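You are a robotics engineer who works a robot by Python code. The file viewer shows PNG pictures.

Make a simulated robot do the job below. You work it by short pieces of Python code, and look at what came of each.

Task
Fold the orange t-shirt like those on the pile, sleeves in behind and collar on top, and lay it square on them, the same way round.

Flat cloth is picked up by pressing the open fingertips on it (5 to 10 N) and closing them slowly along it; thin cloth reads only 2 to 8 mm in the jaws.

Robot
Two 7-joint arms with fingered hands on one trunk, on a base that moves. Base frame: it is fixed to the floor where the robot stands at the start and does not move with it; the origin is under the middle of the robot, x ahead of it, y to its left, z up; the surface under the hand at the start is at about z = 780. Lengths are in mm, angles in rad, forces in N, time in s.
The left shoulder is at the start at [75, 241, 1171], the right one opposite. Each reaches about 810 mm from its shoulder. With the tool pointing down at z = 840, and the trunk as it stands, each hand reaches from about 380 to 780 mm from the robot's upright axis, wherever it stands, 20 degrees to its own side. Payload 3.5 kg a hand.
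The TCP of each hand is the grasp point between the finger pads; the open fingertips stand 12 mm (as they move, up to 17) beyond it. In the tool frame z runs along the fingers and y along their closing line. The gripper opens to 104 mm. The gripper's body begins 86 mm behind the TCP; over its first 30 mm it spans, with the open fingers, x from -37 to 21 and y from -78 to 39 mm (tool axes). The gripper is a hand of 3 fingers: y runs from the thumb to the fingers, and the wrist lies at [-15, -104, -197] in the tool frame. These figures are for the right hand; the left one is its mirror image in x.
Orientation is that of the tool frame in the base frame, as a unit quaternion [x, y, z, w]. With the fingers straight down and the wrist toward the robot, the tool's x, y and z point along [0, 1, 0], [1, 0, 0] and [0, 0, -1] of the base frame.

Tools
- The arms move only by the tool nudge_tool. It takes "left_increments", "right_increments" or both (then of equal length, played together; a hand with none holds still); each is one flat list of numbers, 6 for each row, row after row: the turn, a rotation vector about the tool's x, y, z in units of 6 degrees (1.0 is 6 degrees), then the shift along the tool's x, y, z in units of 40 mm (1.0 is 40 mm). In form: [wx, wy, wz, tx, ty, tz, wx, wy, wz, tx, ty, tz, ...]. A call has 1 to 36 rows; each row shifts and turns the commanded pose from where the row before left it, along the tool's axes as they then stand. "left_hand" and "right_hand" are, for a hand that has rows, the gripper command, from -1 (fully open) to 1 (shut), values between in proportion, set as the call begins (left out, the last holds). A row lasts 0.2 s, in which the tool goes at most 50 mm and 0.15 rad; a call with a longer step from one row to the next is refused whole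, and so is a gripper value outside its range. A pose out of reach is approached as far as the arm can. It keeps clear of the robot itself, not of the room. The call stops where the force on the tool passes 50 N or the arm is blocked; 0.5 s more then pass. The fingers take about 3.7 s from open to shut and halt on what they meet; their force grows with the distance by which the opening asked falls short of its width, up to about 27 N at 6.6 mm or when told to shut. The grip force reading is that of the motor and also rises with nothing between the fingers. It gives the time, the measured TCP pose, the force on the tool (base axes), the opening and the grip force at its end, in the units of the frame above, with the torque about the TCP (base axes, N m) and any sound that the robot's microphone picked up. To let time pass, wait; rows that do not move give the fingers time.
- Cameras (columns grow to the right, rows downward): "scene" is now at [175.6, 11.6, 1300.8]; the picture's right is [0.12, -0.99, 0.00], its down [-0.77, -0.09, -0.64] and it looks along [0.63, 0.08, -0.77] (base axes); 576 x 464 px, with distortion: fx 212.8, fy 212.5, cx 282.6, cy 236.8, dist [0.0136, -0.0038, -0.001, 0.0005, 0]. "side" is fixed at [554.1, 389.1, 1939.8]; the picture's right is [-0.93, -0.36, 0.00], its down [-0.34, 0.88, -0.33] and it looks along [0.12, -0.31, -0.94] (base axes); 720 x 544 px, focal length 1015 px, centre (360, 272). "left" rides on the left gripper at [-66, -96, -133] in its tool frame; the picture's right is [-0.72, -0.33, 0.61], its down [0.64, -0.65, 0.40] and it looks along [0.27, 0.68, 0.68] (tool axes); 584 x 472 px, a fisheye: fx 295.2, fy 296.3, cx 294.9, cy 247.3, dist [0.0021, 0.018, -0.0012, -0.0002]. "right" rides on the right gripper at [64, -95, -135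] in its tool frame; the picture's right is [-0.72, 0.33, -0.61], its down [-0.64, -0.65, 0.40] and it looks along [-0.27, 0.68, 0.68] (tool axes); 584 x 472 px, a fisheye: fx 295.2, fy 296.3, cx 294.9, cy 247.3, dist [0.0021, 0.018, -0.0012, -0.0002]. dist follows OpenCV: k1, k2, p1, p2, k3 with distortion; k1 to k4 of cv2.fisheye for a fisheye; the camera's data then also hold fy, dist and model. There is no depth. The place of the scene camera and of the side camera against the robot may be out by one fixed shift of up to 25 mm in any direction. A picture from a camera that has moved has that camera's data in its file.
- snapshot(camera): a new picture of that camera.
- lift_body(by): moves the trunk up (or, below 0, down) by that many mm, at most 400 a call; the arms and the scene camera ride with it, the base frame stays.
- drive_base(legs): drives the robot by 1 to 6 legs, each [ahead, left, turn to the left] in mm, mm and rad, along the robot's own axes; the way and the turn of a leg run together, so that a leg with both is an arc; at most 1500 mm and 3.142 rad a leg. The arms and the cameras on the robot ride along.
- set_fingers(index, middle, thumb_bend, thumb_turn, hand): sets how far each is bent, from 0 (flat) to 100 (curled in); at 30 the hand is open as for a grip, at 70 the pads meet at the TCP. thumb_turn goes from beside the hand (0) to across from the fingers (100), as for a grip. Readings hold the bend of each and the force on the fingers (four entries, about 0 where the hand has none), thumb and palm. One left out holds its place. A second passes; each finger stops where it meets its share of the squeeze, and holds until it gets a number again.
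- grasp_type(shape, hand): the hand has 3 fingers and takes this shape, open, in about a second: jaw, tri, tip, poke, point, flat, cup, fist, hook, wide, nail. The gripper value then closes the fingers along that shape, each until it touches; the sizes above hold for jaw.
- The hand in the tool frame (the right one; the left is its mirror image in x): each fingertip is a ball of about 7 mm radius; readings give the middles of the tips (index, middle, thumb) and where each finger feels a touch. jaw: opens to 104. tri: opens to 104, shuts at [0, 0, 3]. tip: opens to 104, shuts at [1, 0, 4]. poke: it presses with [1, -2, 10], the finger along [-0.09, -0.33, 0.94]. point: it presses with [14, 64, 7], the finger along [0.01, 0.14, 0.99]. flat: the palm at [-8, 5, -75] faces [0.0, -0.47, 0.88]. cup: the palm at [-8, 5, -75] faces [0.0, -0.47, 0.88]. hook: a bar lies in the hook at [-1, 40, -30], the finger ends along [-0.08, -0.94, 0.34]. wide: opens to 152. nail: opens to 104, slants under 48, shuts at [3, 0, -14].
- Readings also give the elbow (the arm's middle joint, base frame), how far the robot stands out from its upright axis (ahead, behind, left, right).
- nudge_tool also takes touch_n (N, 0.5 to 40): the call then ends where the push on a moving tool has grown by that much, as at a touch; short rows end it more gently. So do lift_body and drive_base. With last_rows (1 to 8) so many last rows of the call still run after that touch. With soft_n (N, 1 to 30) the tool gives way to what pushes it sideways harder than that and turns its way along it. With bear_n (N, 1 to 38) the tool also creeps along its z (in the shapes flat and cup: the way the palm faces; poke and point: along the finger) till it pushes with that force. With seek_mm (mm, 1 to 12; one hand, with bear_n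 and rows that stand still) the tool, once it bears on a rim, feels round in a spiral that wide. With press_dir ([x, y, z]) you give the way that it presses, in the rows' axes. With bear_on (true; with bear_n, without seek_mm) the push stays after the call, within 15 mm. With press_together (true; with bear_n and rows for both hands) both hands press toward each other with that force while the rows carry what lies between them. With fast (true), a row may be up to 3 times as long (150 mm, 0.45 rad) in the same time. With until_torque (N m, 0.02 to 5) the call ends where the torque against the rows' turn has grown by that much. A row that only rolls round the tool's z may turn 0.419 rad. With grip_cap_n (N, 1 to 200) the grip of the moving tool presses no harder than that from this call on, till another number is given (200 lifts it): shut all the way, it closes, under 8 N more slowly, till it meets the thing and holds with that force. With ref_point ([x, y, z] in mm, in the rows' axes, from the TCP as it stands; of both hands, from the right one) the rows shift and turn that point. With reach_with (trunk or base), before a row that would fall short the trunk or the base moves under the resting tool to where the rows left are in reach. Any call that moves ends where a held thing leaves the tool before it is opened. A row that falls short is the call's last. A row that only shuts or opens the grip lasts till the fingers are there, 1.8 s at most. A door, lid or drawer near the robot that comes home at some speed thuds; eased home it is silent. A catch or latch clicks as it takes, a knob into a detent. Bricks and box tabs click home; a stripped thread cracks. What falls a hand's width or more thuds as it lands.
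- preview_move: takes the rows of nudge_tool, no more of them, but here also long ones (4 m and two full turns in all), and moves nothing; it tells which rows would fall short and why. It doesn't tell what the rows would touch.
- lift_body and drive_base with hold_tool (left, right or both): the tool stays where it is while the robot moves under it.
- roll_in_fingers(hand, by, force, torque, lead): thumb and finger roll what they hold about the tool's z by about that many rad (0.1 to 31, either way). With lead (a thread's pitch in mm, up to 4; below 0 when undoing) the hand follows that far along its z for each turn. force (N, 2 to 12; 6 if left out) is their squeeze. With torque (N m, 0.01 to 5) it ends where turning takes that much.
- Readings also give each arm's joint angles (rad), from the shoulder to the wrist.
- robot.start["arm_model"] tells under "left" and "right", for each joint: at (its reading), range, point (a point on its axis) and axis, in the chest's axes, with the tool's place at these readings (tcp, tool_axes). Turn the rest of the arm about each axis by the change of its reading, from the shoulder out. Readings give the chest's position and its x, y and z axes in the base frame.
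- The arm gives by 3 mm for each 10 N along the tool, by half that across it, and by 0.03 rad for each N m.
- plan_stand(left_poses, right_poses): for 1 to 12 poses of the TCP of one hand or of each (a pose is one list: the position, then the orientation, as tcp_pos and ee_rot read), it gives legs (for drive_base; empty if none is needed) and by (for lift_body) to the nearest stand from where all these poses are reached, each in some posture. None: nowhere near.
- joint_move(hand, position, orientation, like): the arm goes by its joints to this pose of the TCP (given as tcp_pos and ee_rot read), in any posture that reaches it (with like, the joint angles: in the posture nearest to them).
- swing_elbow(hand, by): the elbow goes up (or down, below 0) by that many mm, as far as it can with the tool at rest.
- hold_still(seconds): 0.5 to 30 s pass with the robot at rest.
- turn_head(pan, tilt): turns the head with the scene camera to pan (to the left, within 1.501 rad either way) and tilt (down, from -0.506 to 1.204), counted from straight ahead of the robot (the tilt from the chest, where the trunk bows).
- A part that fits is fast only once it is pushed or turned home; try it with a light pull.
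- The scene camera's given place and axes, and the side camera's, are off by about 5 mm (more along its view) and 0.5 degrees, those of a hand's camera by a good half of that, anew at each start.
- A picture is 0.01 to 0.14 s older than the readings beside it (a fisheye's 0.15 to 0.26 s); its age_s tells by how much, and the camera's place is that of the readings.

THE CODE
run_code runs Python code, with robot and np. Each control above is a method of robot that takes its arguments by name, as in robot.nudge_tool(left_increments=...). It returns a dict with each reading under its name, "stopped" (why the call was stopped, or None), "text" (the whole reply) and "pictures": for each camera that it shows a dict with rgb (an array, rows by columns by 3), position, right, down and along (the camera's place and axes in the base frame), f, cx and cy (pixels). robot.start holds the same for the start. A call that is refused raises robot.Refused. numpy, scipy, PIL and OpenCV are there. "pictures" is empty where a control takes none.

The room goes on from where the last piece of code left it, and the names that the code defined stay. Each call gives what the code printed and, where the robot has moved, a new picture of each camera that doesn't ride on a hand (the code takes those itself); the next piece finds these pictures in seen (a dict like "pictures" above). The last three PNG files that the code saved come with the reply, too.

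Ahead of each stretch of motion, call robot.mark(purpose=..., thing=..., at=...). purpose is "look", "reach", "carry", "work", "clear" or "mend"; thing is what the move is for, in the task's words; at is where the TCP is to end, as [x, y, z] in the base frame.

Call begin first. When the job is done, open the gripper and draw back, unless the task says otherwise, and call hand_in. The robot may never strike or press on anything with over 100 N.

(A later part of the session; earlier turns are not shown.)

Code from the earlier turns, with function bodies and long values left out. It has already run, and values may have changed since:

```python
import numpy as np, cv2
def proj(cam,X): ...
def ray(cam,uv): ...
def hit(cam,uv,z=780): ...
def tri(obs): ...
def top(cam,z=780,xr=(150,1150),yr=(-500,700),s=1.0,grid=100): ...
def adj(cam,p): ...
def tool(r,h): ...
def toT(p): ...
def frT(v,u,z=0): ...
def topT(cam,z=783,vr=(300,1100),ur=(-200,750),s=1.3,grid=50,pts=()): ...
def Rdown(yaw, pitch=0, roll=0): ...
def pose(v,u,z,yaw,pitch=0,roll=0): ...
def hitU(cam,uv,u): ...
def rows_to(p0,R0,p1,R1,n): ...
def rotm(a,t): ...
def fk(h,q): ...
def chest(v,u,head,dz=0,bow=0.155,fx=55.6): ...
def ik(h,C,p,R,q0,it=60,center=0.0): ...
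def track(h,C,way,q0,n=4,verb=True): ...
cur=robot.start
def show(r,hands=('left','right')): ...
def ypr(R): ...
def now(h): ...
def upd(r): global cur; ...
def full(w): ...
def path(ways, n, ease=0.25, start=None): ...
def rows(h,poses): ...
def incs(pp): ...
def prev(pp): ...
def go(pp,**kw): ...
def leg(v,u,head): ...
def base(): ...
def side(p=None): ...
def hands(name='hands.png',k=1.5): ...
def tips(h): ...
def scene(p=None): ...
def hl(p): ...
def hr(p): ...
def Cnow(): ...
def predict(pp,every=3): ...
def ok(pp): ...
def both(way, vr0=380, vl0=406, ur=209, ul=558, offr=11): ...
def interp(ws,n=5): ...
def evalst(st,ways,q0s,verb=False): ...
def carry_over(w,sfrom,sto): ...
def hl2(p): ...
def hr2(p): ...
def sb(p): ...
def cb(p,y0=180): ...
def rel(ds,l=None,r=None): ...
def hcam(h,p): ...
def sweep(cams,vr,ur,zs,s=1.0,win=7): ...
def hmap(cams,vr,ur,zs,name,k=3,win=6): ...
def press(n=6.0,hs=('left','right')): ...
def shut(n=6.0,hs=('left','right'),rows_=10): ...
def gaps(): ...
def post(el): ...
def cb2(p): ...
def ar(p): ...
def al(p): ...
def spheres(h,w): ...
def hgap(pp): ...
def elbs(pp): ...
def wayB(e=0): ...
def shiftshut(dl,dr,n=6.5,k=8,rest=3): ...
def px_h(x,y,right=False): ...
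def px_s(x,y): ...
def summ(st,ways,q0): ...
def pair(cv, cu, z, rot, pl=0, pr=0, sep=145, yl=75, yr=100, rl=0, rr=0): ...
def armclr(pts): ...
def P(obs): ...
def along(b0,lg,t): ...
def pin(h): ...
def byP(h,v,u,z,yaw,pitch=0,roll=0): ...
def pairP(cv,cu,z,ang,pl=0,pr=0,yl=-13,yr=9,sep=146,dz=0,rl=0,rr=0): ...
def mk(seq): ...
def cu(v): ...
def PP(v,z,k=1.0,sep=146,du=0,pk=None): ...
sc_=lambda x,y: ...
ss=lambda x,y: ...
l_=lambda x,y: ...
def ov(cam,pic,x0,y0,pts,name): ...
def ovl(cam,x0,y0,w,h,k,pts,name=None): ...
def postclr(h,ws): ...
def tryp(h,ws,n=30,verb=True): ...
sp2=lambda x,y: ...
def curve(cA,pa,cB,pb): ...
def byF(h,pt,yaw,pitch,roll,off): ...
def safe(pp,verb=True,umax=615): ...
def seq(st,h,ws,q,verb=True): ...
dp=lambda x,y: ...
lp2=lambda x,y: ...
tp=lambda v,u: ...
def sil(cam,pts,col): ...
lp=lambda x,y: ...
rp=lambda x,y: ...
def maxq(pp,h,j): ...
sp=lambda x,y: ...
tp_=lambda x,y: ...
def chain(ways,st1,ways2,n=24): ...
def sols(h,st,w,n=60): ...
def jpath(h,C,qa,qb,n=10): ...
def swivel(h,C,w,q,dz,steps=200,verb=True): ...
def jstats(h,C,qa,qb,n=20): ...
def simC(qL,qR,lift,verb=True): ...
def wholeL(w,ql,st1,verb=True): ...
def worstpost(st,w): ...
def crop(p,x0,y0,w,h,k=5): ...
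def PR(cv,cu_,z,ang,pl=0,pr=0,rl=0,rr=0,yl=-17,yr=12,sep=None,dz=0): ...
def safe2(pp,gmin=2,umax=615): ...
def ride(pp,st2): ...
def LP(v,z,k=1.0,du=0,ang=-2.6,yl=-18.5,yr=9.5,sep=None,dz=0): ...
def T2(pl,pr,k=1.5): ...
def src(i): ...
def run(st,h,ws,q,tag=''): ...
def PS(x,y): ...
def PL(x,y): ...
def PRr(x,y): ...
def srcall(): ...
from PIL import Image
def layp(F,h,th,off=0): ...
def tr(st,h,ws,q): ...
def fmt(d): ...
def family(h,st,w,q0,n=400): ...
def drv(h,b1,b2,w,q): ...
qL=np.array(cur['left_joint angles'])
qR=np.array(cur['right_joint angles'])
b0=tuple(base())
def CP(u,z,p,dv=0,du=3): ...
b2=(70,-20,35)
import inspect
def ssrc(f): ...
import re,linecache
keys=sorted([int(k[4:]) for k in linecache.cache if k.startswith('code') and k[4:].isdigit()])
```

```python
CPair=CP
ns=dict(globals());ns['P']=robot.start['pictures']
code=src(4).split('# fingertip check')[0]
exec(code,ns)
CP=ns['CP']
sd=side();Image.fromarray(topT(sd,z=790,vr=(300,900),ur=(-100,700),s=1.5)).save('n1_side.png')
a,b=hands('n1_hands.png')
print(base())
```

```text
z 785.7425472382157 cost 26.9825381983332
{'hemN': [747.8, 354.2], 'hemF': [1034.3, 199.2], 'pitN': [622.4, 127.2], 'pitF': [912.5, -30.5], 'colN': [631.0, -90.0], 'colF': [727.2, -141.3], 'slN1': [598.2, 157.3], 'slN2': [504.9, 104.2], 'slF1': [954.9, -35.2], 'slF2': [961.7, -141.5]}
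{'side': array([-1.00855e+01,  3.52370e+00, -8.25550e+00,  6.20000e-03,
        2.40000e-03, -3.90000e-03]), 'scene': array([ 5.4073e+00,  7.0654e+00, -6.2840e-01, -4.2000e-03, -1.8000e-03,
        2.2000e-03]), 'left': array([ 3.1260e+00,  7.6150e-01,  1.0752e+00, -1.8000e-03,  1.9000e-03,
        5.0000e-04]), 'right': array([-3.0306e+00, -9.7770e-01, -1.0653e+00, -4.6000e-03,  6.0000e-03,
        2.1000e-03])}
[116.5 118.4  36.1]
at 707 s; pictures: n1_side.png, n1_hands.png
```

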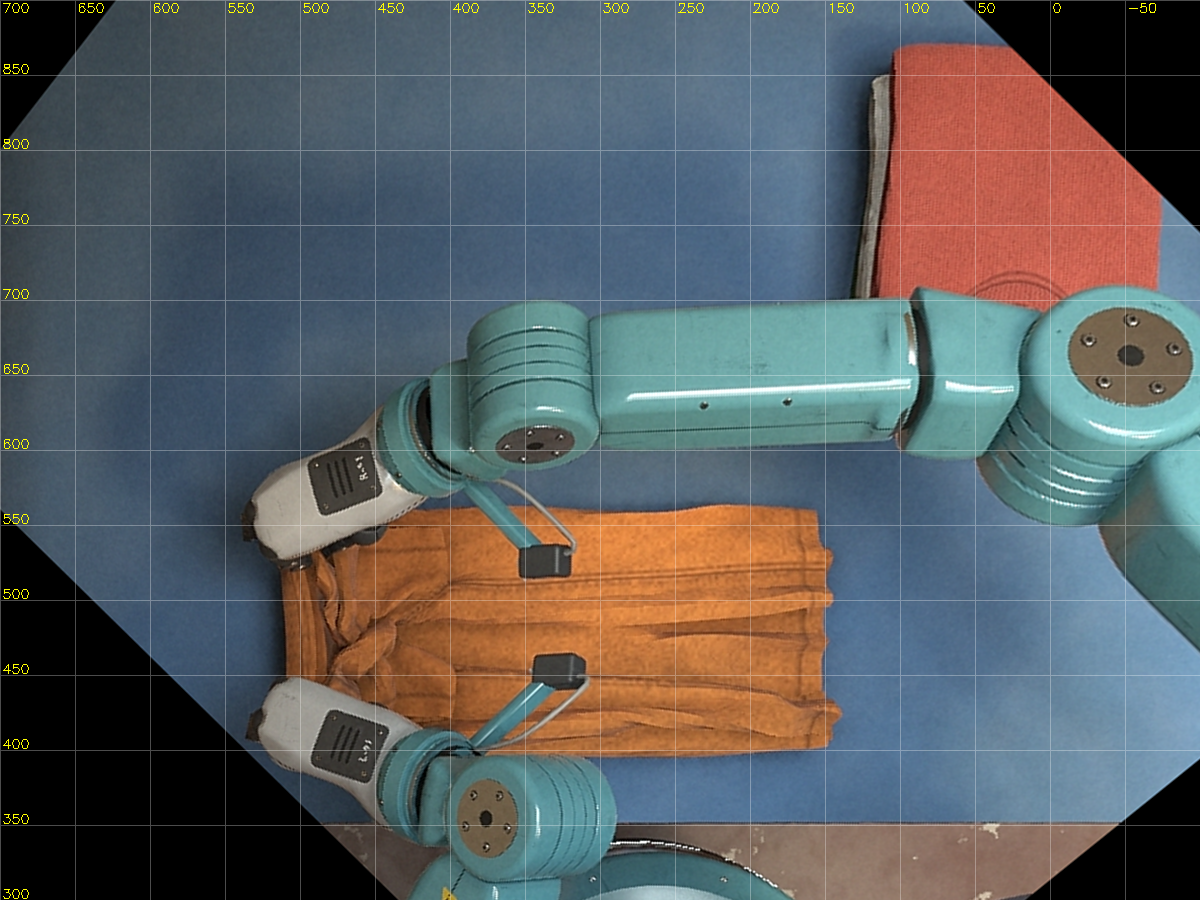

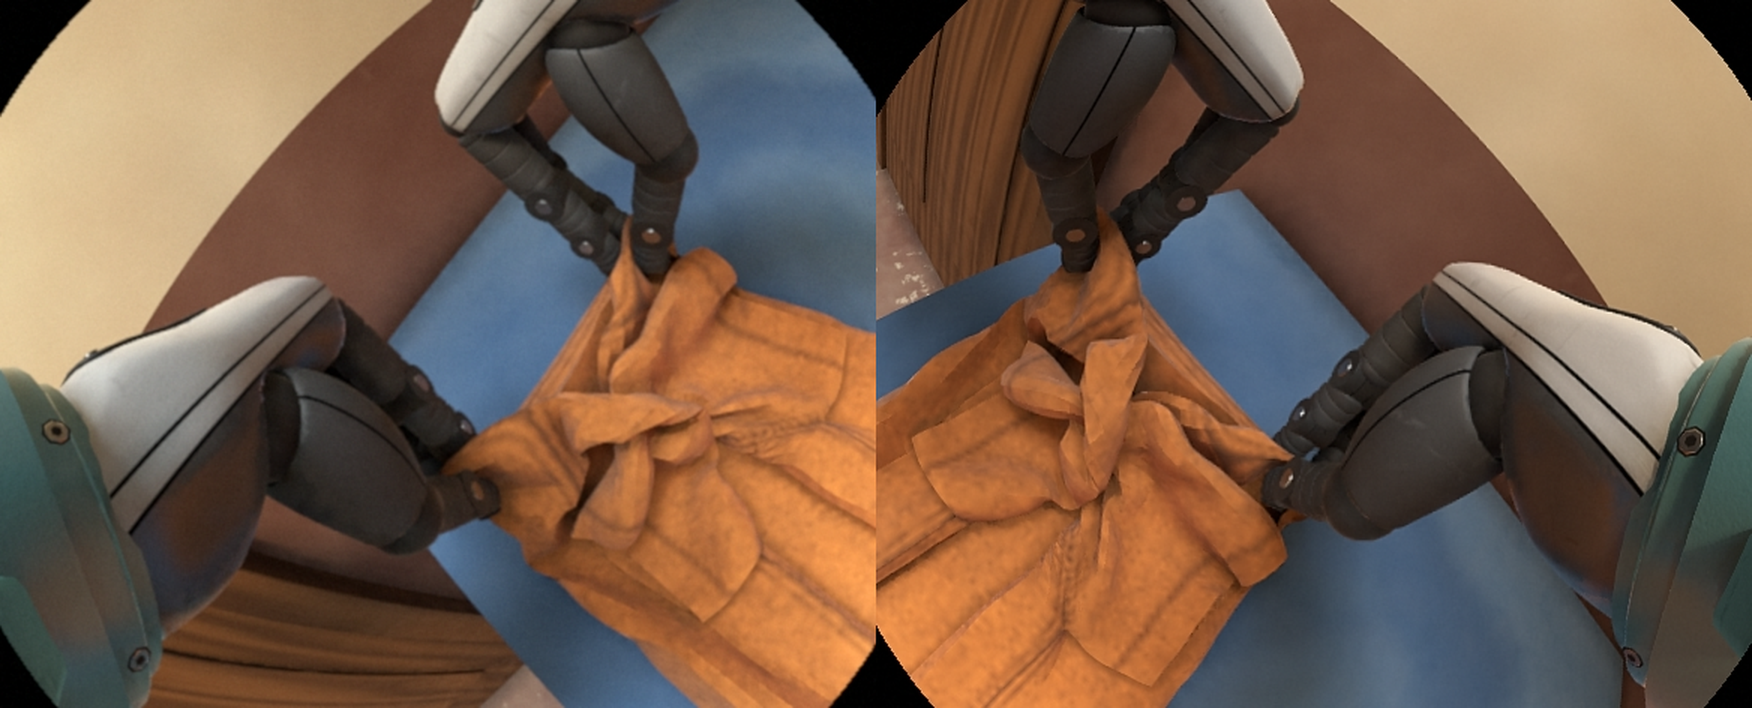

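```python
robot.mark(purpose='work',thing='orange t-shirt',at=[float(x) for x in frT(471,192,822)])
r=upd(robot.drive_base(legs=[leg(90,98,36)],hold_tool='both'));show(r);print(base())
fam=family('left',base(),now('left'),np.array(cur['left_joint angles'])) if False else None
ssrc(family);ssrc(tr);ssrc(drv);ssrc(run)
```

```text
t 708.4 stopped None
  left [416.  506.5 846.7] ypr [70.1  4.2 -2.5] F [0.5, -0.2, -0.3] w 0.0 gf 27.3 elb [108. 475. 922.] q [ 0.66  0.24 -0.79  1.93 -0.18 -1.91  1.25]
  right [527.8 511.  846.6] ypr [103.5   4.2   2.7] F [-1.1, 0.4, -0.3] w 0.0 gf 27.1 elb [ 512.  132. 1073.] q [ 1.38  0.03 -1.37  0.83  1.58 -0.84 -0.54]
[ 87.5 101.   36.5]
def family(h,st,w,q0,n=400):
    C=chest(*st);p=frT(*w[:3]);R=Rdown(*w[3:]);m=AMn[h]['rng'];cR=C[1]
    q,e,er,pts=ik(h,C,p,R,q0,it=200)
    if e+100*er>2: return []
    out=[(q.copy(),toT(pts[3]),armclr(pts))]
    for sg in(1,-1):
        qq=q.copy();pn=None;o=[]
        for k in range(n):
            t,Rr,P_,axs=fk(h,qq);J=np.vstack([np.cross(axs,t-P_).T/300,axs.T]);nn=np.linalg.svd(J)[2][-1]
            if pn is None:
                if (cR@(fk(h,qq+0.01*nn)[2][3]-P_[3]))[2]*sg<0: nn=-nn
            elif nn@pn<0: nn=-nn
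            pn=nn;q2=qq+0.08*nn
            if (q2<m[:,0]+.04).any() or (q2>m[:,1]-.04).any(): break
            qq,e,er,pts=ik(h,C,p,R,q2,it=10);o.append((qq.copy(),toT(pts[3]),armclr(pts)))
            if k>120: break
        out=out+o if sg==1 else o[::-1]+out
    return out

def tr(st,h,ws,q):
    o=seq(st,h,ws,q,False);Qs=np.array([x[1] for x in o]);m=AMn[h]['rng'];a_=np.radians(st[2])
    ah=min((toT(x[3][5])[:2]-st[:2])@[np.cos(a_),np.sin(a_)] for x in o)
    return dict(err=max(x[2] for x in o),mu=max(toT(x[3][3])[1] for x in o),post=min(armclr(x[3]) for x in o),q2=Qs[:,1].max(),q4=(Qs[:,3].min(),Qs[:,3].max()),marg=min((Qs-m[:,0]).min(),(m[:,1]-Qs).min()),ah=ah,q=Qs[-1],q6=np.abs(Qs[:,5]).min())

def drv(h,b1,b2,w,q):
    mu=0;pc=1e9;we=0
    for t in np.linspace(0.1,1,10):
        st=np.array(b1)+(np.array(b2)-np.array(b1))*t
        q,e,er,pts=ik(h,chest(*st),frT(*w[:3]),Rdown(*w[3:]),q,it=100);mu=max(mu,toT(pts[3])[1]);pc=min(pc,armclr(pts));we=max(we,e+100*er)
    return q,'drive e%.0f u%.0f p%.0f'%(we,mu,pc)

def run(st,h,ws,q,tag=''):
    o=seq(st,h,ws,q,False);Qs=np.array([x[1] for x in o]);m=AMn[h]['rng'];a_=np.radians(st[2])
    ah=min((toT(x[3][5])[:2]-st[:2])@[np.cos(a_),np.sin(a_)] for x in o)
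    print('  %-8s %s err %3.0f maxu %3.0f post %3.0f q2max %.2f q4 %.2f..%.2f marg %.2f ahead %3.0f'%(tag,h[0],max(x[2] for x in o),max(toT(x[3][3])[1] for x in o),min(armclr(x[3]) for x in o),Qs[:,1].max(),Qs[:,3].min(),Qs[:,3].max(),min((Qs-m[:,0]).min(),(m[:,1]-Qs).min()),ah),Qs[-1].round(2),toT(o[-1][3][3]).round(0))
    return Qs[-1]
at 708 s; pictures: scene, side
```

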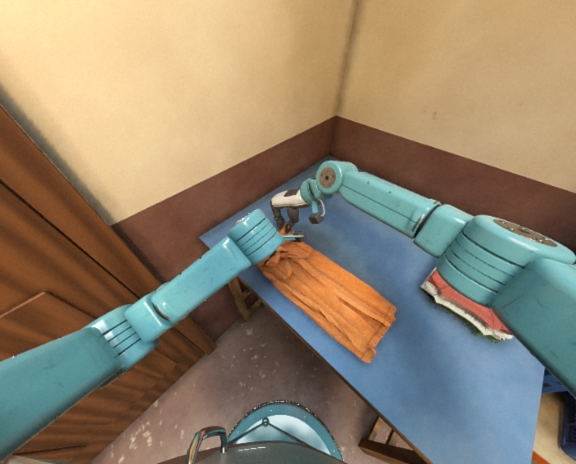

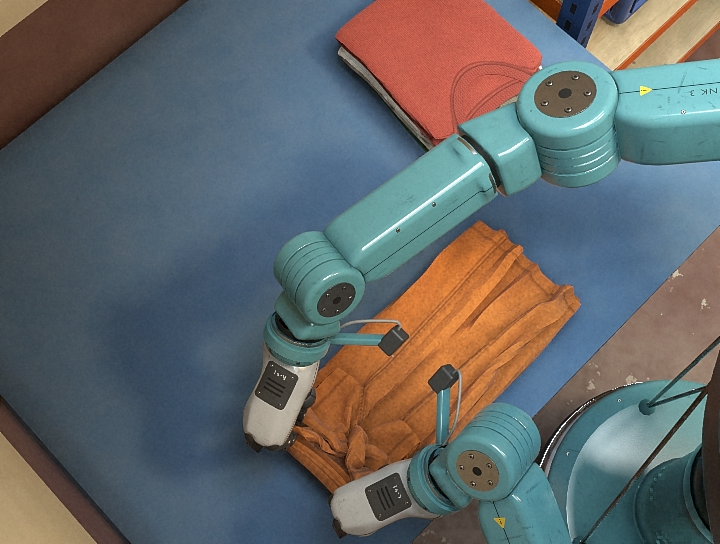

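```python
fam=family('left',base(),now('left'),np.array(cur['left_joint angles']))
for i,(q,el,c) in enumerate(fam):
    if i%4==0 or i==len(fam)-1: print(i,q.round(2),el.round(0))
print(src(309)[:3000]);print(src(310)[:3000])
```

```text
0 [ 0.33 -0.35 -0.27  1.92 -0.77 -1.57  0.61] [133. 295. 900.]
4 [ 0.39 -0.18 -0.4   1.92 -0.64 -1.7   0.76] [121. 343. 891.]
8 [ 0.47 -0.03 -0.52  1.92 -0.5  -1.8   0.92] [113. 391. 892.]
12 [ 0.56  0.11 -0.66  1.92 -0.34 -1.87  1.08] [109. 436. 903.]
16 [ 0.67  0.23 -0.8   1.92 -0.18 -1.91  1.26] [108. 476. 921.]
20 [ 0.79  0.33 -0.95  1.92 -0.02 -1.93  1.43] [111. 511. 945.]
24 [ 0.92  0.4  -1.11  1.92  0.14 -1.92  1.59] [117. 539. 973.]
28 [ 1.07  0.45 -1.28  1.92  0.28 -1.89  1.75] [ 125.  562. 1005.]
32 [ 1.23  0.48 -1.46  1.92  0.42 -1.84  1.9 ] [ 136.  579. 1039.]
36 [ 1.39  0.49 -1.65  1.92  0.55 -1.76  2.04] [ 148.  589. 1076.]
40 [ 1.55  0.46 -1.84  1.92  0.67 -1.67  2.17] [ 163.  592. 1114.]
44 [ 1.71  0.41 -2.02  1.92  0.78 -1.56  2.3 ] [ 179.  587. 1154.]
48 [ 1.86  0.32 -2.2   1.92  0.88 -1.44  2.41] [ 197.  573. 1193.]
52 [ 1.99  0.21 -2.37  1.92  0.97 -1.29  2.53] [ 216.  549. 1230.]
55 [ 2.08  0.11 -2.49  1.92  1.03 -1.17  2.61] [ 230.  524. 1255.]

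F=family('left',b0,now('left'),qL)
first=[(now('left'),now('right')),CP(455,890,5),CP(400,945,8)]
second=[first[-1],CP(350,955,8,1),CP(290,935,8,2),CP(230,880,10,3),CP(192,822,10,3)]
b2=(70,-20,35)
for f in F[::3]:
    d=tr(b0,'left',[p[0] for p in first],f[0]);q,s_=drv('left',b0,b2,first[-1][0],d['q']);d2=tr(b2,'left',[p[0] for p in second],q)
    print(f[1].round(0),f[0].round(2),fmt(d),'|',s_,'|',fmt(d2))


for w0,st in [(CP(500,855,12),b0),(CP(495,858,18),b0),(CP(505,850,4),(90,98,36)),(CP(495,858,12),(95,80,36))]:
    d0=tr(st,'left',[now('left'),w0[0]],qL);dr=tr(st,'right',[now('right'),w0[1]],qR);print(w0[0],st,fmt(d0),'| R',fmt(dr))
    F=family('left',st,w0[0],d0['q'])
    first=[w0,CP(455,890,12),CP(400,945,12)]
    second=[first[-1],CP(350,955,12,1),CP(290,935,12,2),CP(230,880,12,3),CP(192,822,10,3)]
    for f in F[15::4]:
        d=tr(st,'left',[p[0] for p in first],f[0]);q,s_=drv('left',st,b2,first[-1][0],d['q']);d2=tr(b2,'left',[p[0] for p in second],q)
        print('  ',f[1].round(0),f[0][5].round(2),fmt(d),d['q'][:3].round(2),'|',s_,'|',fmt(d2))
at 708 s; pictures: none, as the robot has not moved
```

```python
b0=tuple(base());b2=(70,-20,35);qL=np.array(cur['left_joint angles']);qR=np.array(cur['right_joint angles'])
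first=[(now('left'),now('right')),CPair(455,895,6),CPair(400,945,10)]
second=[first[-1],CPair(350,955,10,1),CPair(290,935,10,2),CPair(230,880,10,3),CPair(192,822,10,3)]
for f in fam[16::3]:
    d=tr(b0,'left',[p[0] for p in first],f[0]);q,s_=drv('left',b0,b2,first[-1][0],d['q']);d2=tr(b2,'left',[p[0] for p in second],q)
    print(f[1].round(0),f[0][5].round(2),fmt(d),d['q'].round(2),'|',s_,'|',fmt(d2))
d=tr(b0,'right',[p[1] for p in first],qR);q,s_=drv('right',b0,b2,first[-1][1],d['q']);d2=tr(b2,'right',[p[1] for p in second],q)
print('R',fmt(d),'|',s_,'|',fmt(d2))
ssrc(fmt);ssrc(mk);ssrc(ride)
```

```text
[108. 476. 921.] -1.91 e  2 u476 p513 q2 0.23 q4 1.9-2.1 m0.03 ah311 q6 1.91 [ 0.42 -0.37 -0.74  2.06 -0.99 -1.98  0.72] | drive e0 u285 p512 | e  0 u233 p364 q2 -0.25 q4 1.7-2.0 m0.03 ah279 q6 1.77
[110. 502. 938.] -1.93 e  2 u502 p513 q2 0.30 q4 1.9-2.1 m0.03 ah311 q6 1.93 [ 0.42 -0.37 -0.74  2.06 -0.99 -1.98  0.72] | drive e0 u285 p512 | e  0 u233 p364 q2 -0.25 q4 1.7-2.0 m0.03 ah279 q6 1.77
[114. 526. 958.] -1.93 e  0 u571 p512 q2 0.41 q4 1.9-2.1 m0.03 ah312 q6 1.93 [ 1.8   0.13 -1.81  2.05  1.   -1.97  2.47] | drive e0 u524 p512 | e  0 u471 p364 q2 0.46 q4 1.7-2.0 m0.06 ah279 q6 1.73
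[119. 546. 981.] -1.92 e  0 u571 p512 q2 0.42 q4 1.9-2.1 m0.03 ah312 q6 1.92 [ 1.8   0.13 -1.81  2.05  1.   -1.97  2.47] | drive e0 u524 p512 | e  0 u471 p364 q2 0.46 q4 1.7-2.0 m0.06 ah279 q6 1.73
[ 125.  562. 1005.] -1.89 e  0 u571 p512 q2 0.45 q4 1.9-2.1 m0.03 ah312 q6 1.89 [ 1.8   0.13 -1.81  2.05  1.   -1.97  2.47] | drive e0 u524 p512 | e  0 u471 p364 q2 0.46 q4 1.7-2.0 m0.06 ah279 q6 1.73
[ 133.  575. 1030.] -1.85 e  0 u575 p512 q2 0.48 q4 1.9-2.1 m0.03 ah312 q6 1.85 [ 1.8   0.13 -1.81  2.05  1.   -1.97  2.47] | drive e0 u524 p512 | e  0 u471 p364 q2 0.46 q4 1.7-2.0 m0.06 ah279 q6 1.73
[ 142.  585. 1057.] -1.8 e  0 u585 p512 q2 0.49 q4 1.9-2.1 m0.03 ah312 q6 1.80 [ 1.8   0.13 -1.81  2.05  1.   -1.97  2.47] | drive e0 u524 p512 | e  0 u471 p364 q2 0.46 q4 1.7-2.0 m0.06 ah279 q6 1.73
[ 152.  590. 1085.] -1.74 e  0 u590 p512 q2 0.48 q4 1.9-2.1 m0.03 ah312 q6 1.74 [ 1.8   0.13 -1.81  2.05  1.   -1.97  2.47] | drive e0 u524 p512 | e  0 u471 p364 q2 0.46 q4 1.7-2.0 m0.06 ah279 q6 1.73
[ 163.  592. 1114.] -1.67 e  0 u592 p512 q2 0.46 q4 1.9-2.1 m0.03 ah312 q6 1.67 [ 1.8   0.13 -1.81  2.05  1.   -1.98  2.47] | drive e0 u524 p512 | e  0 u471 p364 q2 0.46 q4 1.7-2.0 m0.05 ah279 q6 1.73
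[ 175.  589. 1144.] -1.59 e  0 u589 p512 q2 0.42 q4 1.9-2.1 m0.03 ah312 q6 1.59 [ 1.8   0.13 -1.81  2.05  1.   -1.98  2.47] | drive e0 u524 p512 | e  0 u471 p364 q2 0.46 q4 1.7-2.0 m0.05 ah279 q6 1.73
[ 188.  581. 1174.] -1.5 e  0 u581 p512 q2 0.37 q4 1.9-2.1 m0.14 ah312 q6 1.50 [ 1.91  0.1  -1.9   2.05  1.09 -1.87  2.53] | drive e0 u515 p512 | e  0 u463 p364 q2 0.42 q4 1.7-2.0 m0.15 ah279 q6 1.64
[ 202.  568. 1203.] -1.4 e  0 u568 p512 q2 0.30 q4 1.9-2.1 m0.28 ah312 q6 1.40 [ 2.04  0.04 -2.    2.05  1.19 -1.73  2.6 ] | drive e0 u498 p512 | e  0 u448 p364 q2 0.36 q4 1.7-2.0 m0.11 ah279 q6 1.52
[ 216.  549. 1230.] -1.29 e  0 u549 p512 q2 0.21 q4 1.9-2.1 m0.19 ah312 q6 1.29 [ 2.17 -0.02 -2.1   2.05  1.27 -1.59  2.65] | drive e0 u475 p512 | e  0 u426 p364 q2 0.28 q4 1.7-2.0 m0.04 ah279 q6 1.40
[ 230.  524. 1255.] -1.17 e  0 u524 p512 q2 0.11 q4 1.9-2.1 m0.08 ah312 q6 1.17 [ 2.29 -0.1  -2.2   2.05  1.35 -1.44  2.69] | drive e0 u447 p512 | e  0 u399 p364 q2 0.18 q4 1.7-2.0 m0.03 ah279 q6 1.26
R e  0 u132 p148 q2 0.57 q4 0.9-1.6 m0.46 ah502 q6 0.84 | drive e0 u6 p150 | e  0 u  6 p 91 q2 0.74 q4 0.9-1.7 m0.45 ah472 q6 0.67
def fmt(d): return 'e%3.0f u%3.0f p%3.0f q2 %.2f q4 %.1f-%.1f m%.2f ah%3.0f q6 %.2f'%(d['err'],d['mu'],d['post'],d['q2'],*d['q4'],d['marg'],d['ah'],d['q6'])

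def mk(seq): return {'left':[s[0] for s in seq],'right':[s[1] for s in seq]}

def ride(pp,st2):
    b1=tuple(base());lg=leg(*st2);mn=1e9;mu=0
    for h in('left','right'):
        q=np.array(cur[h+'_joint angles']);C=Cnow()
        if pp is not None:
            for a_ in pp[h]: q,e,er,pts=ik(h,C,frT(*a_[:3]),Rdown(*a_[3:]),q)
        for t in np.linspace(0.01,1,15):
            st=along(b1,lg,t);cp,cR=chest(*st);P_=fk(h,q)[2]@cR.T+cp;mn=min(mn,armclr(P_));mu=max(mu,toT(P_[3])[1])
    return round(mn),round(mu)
at 708 s; pictures: none, as the robot has not moved
```

```python
sc=scene()
im=Image.fromarray(sc['rgb']).resize((576*3,464*3),Image.LANCZOS).crop((0,200,1000,1392));im.save('n2_door.png')
for px in [(217,347),(207,354),(150,407),(95,462),(240,325),(300,275)]:
    print(px,toT(hit(sc,px,0)).round(0))
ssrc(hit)
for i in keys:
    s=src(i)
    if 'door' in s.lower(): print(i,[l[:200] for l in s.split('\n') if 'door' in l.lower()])
```

```text
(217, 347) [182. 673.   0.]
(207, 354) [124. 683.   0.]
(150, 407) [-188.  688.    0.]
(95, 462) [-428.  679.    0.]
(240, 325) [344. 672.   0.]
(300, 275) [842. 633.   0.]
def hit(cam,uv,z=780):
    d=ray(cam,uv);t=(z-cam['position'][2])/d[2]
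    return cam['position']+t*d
at 708 s; pictures: n2_door.png
```

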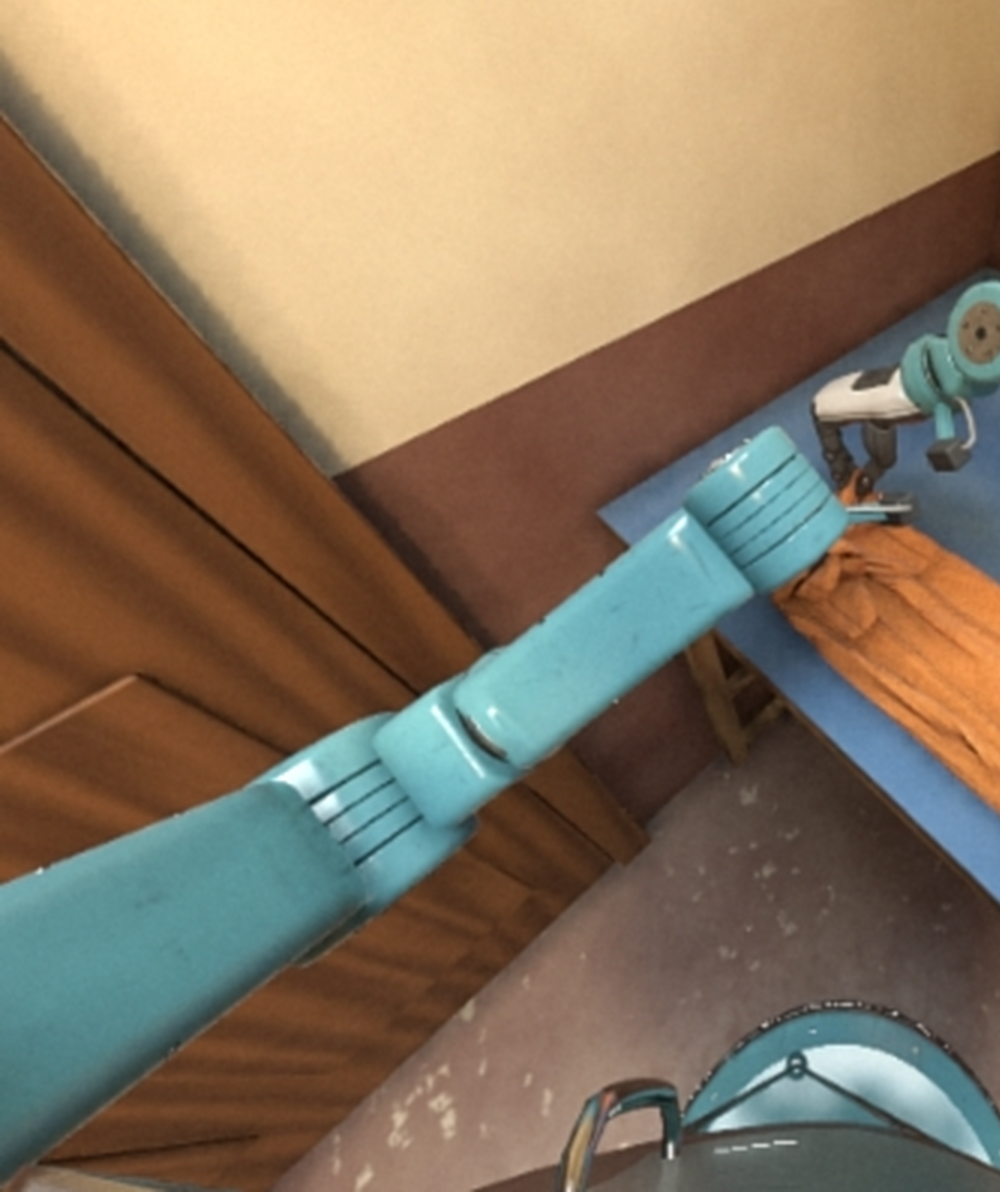

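```python
r=upd(robot.swing_elbow(hand='left',by=125));show(r)
first=[CPair(470,882,7),CPair(435,918,10),CPair(400,945,12)]
pp=path(mk(first),10)
prev(pp);print(safe2(pp,gmin=5));predict(pp,2)
```

```text
t 709.8 stopped None
  left [416.1 506.3 846.3] ypr [70.1  4.2 -2.5] F [0.9, 0.2, -0.6] w 0.0 gf 26.6 elb [ 137.  580. 1046.] q [ 1.25  0.5  -1.49  1.93  0.44 -1.82  1.93]
  right [527.5 511.1 846.3] ypr [103.4   4.1   2.7] F [-1.0, 0.4, 0.4] w 0.0 gf 26.9 elb [ 512.  132. 1073.] q [ 1.38  0.03 -1.37  0.84  1.58 -0.84 -0.53]
left_increments max step 18.0 mm 1.1 deg
right_increments max step 18.1 mm 1.1 deg
every row is in reach
left ik 0 maxu 578 handu 549 armpost 509 handpost 424 minz 1038 elb [ 246.  521. 1192.] [ 1.82  0.12 -1.84  2.06  1.   -1.98  2.5 ]
right ik 0 maxu 396 handu 554 armpost 143 handpost 360 minz 1038 elb [ 583.  -10. 1097.] [ 1.42  0.57 -1.33  1.64  1.51 -0.82 -0.2 ]
hgap 15 reach True => safe True
True
l [416. 491. 859.  70.   5.  -2.] e0 elb [ 146.  575. 1048.] u range 140 586 q4,6,7 [ 1.97 -1.89  1.95]
l [415. 465. 884.  70.   7.  -2.] e0 elb [ 172.  570. 1072.] u range 116 575 q4,6,7 [ 2.02 -1.98  2.07]
l [415. 440. 910.  70.   9.  -2.] e0 elb [ 207.  560. 1130.] u range 96 560 q4,6,7 [ 2.05 -1.98  2.29]
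l [415. 413. 933.  70.  11.  -2.] e0 elb [ 234.  537. 1173.] u range 78 542 q4,6,7 [ 2.07 -1.98  2.44]
l [415. 397. 945.  70.  12.  -2.] e0 elb [ 246.  521. 1192.] u range 70 529 q4,6,7 [ 2.06 -1.98  2.5 ]
r [528. 497. 859. 103.   5.   3.] e0 elb [ 529.  110. 1074.] u range 110 243 q4,6,7 [ 1.   -0.83 -0.45]
r [528. 471. 884. 104.   7.   2.] e0 elb [ 552.   74. 1080.] u range 74 248 q4,6,7 [ 1.23 -0.82 -0.34]
r [528. 446. 910. 104.   9.   2.] e0 elb [ 568.   41. 1087.] u range 41 250 q4,6,7 [ 1.41 -0.82 -0.27]
r [528. 419. 933. 104.  11.   2.] e0 elb [ 579.    8. 1094.] u range 8 251 q4,6,7 [ 1.56 -0.82 -0.22]
r [528. 403. 945. 104.  12.   2.] e0 elb [ 583.  -10. 1097.] u range -10 251 q4,6,7 [ 1.64 -0.82 -0.2 ]
at 710 s; pictures: scene, side
```

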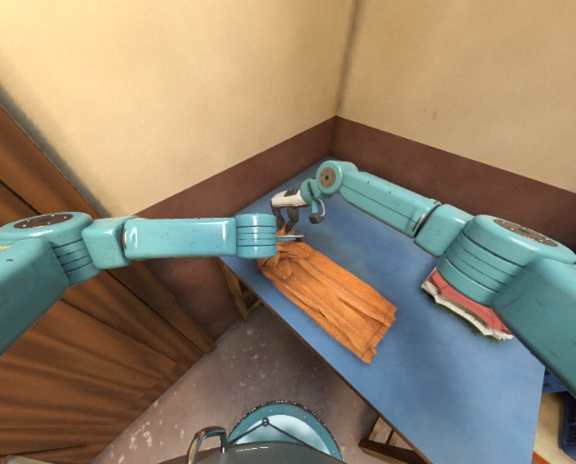

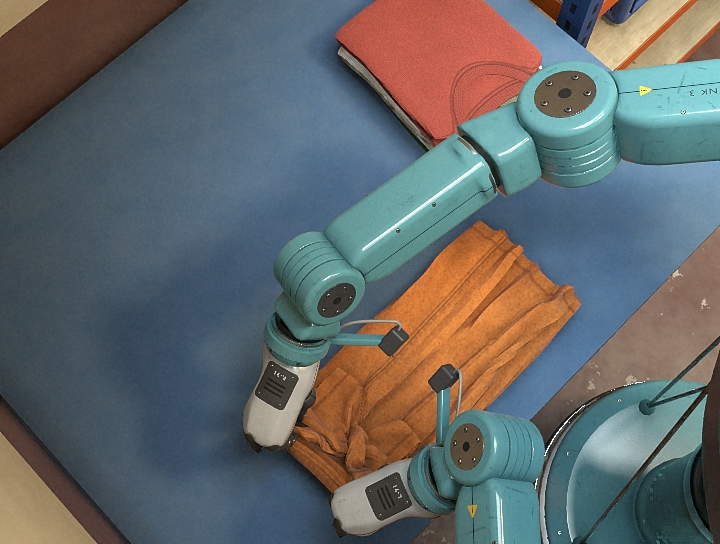

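```python
r=go(pp)
a,b=hands('n3_hands.png')
sd=side();Image.fromarray(topT(sd,z=790,vr=(300,750),ur=(50,650),s=2)).save('n3_side.png')
```

```text
t 712.5 stopped None
  left [414.3 397.2 945. ] ypr [70.  11.7 -2.4] F [1.2, 0.3, -0.5] w 0.0 gf 27.3 elb [ 244.  524. 1182.] q [ 1.78  0.13 -1.81  2.06  0.97 -2.    2.47]
  right [527.3 402.5 945.7] ypr [103.4  12.1   2.5] F [0.3, 0.8, 0.1] w 0.0 gf 26.8 elb [ 582.  -10. 1096.] q [ 1.41  0.57 -1.32  1.65  1.5  -0.83 -0.2 ]
at 713 s; pictures: scene, side, n3_hands.png, n3_side.png
```

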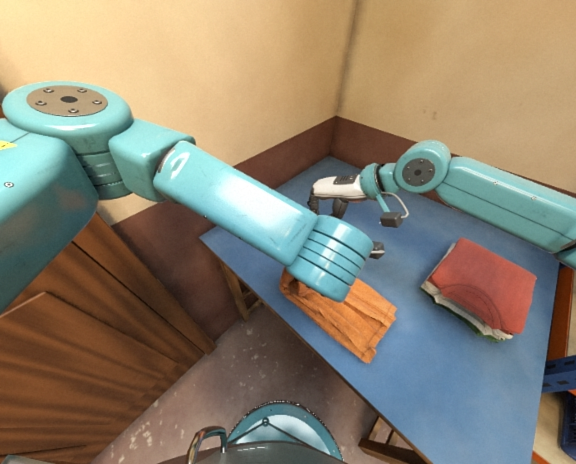

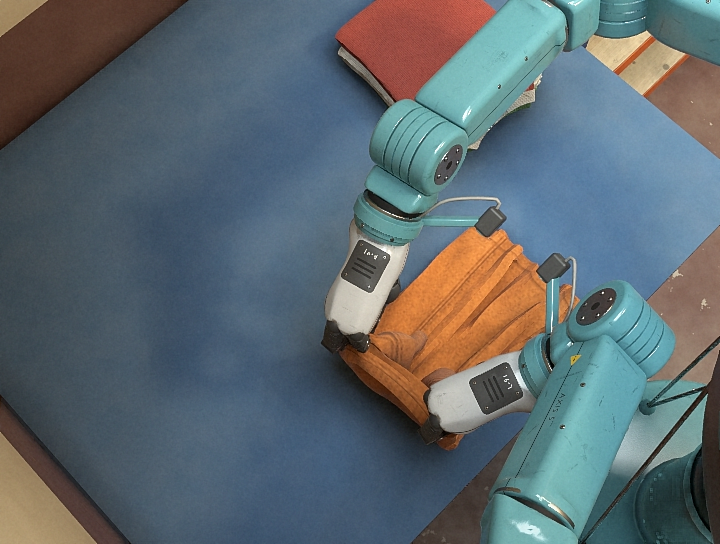

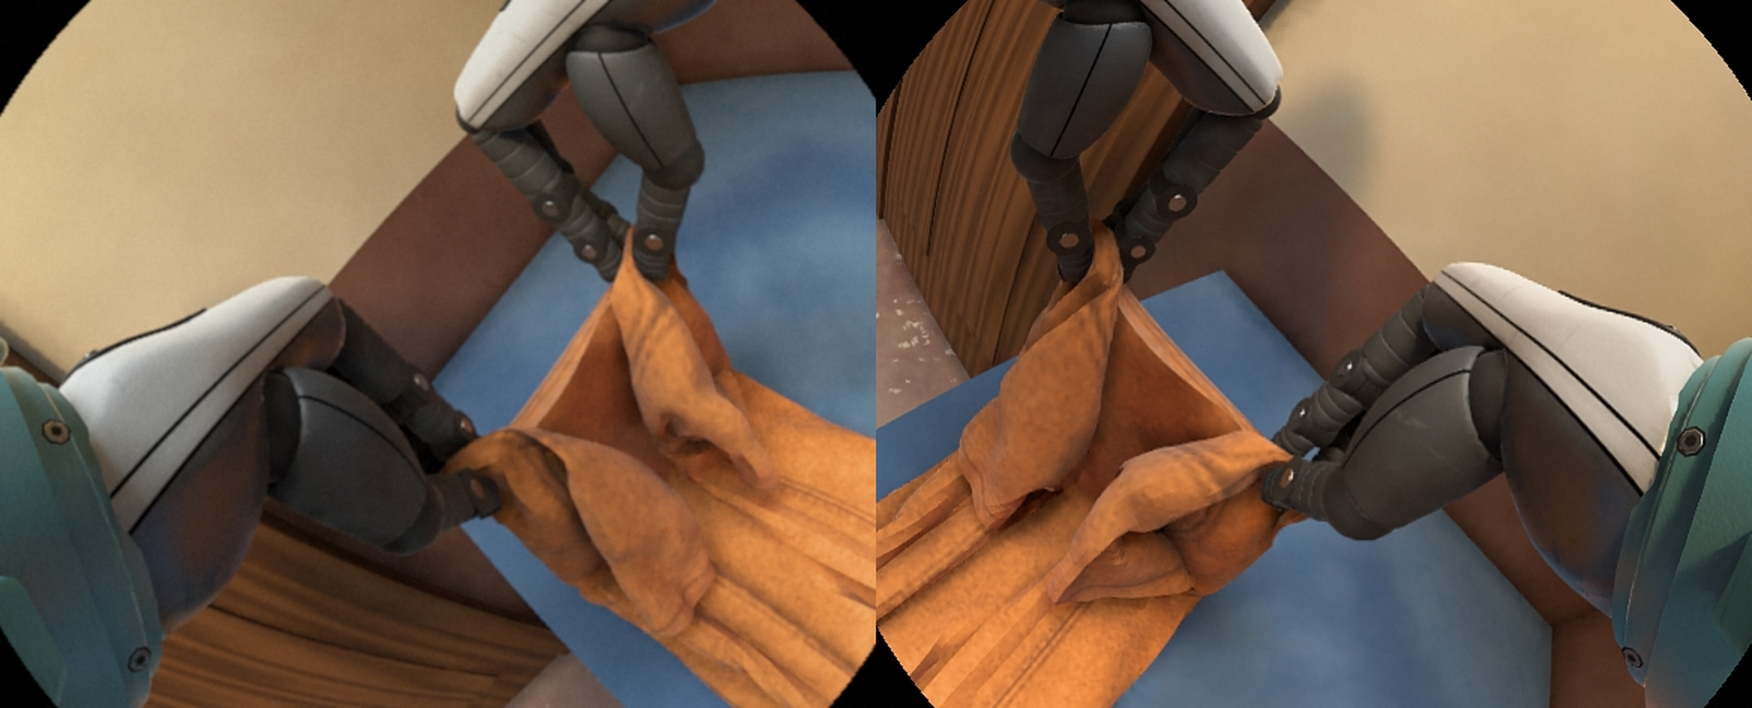

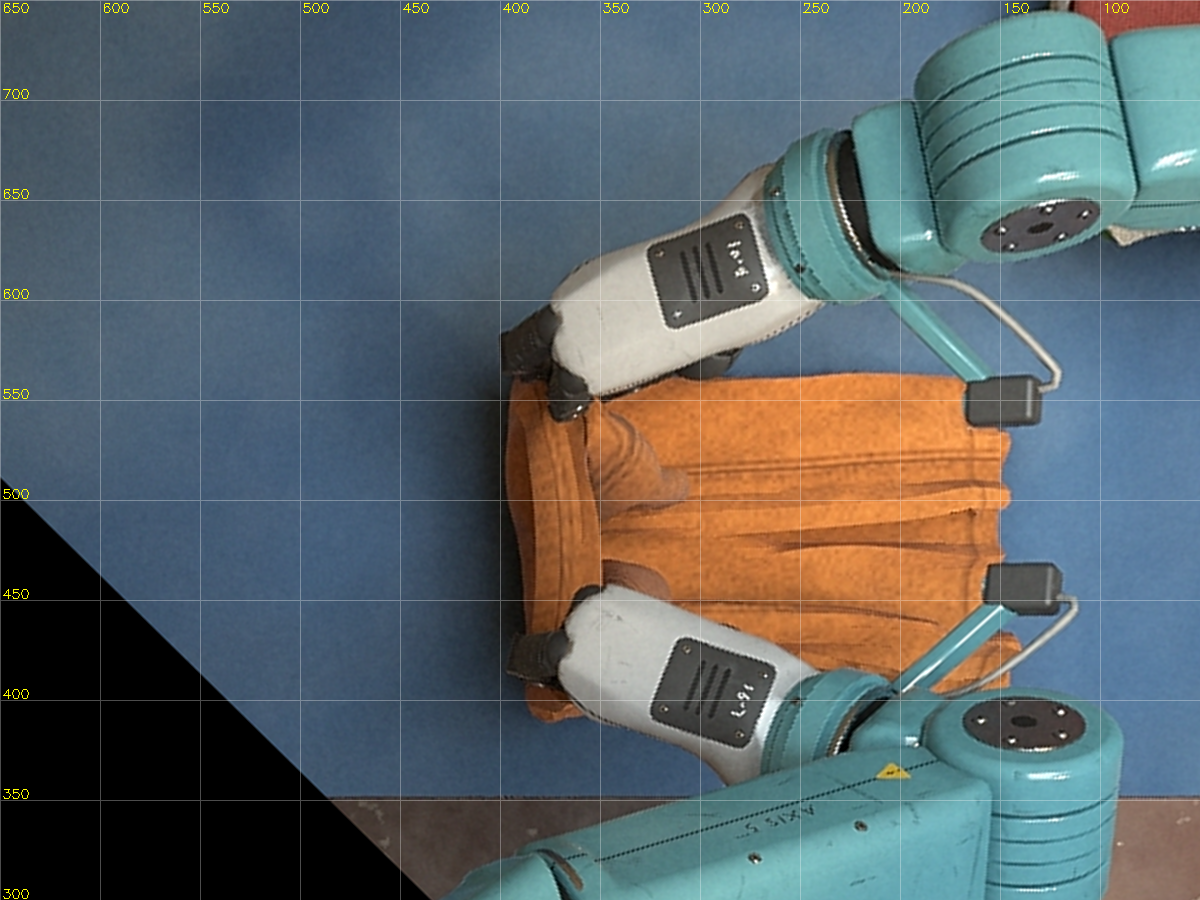

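```python
b0=tuple(base())
for h in('left','right'):
    q,s_=drv(h,b0,(70,-20,35),now(h),np.array(cur[h+'_joint angles']));print(h,s_,q.round(2))
r=upd(robot.drive_base(legs=[leg(70,-20,35)],hold_tool='both'));show(r);print(base())
second=[CPair(355,956,12,1,2),CPair(295,940,12,2,1),CPair(245,900,11,3,0)]
pp=path(mk(second),11)
prev(pp);print(safe2(pp,gmin=5));predict(pp,4)
```

```text
left drive e0 u521 p510 [ 1.86  0.45 -1.91  2.02  0.85 -1.75  2.22]
right drive e0 u0 p144 [ 1.48  0.08 -1.27  0.92  1.65 -0.88 -0.54]
t 716.7 stopped None
  left [416.7 398.1 945. ] ypr [69.8 12.1 -2.5] F [1.1, -0.3, -1.0] w 0.0 gf 27.3 elb [ 165.  469. 1196.] q [ 1.84  0.46 -1.9   2.02  0.83 -1.76  2.21]
  right [529.4 403.7 945.3] ypr [103.5  12.2   2.4] F [-0.7, 0.4, -0.5] w 0.0 gf 27.1 elb [5.070e+02 1.000e+00 1.106e+03] q [ 1.47  0.05 -1.24  0.88  1.63 -0.9  -0.56]
[ 72.1 -20.9  34.8]
left_increments max step 19.3 mm 0.4 deg
right_increments max step 19.9 mm 0.4 deg
every row is in reach
left ik 0 maxu 467 handu 432 armpost 397 handpost 300 minz 1073 elb [ 256.  374. 1153.] [ 1.69  0.02 -1.88  1.93  0.92 -1.97  2.53]
right ik 0 maxu 263 handu 438 armpost 91 handpost 208 minz 1072 elb [ 557. -164. 1072.] [ 1.3   0.62 -1.29  1.63  1.53 -0.81 -0.35]
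hgap 24 reach True => safe True
True
l [416. 343. 955.  70.  12.  -2.] e0 elb [ 198.  444. 1197.] u range -15 449 q4,6,7 [ 2.05 -1.88  2.32]
l [417. 273. 928.  70.  12.  -2.] e0 elb [ 242.  397. 1172.] u range -43 402 q4,6,7 [ 1.99 -1.98  2.47]
l [418. 245. 900.  70.  11.  -2.] e0 elb [ 256.  374. 1153.] u range -49 380 q4,6,7 [ 1.93 -1.97  2.53]
r [529. 346. 955. 104.  12.   2.] e0 elb [ 542.  -63. 1100.] u range -65 122 q4,6,7 [ 1.26 -0.89 -0.38]
r [530. 275. 928. 104.  12.   2.] e0 elb [ 558. -136. 1083.] u range -137 123 q4,6,7 [ 1.55 -0.85 -0.33]
r [530. 245. 900. 104.  11.   2.] e0 elb [ 557. -164. 1072.] u range -164 122 q4,6,7 [ 1.63 -0.81 -0.35]
at 717 s; pictures: scene, side
```

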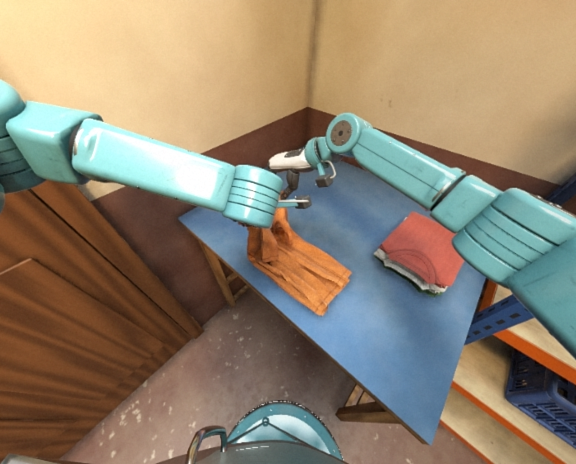

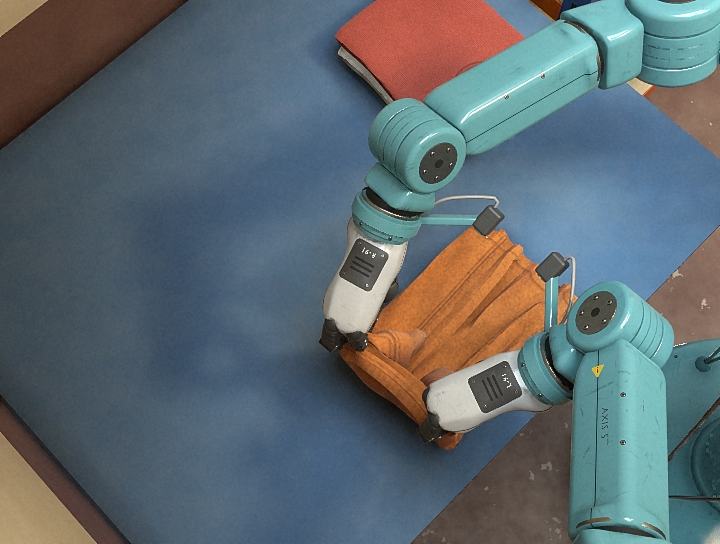

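```python
r=go(pp)
a,b=hands('n4_hands.png')
sd=side();Image.fromarray(topT(sd,z=795,vr=(300,750),ur=(50,650),s=2)).save('n4_side.png')
```

```text
t 720.1 stopped None
  left [418.2 245.2 900.5] ypr [70.1 11.4 -2.7] F [0.7, 0.4, -0.3] w 0.0 gf 27.0 elb [ 263.  361. 1188.] q [ 1.81 -0.03 -1.99  1.93  1.03 -1.86  2.61]
  right [529.7 244.9 899.6] ypr [103.3  11.1   2.4] F [-0.4, 0.9, 0.6] w 0.0 gf 27.4 elb [ 555. -165. 1069.] q [ 1.28  0.61 -1.28  1.63  1.51 -0.82 -0.34]
at 720 s; pictures: scene, side, n4_hands.png, n4_side.png
```

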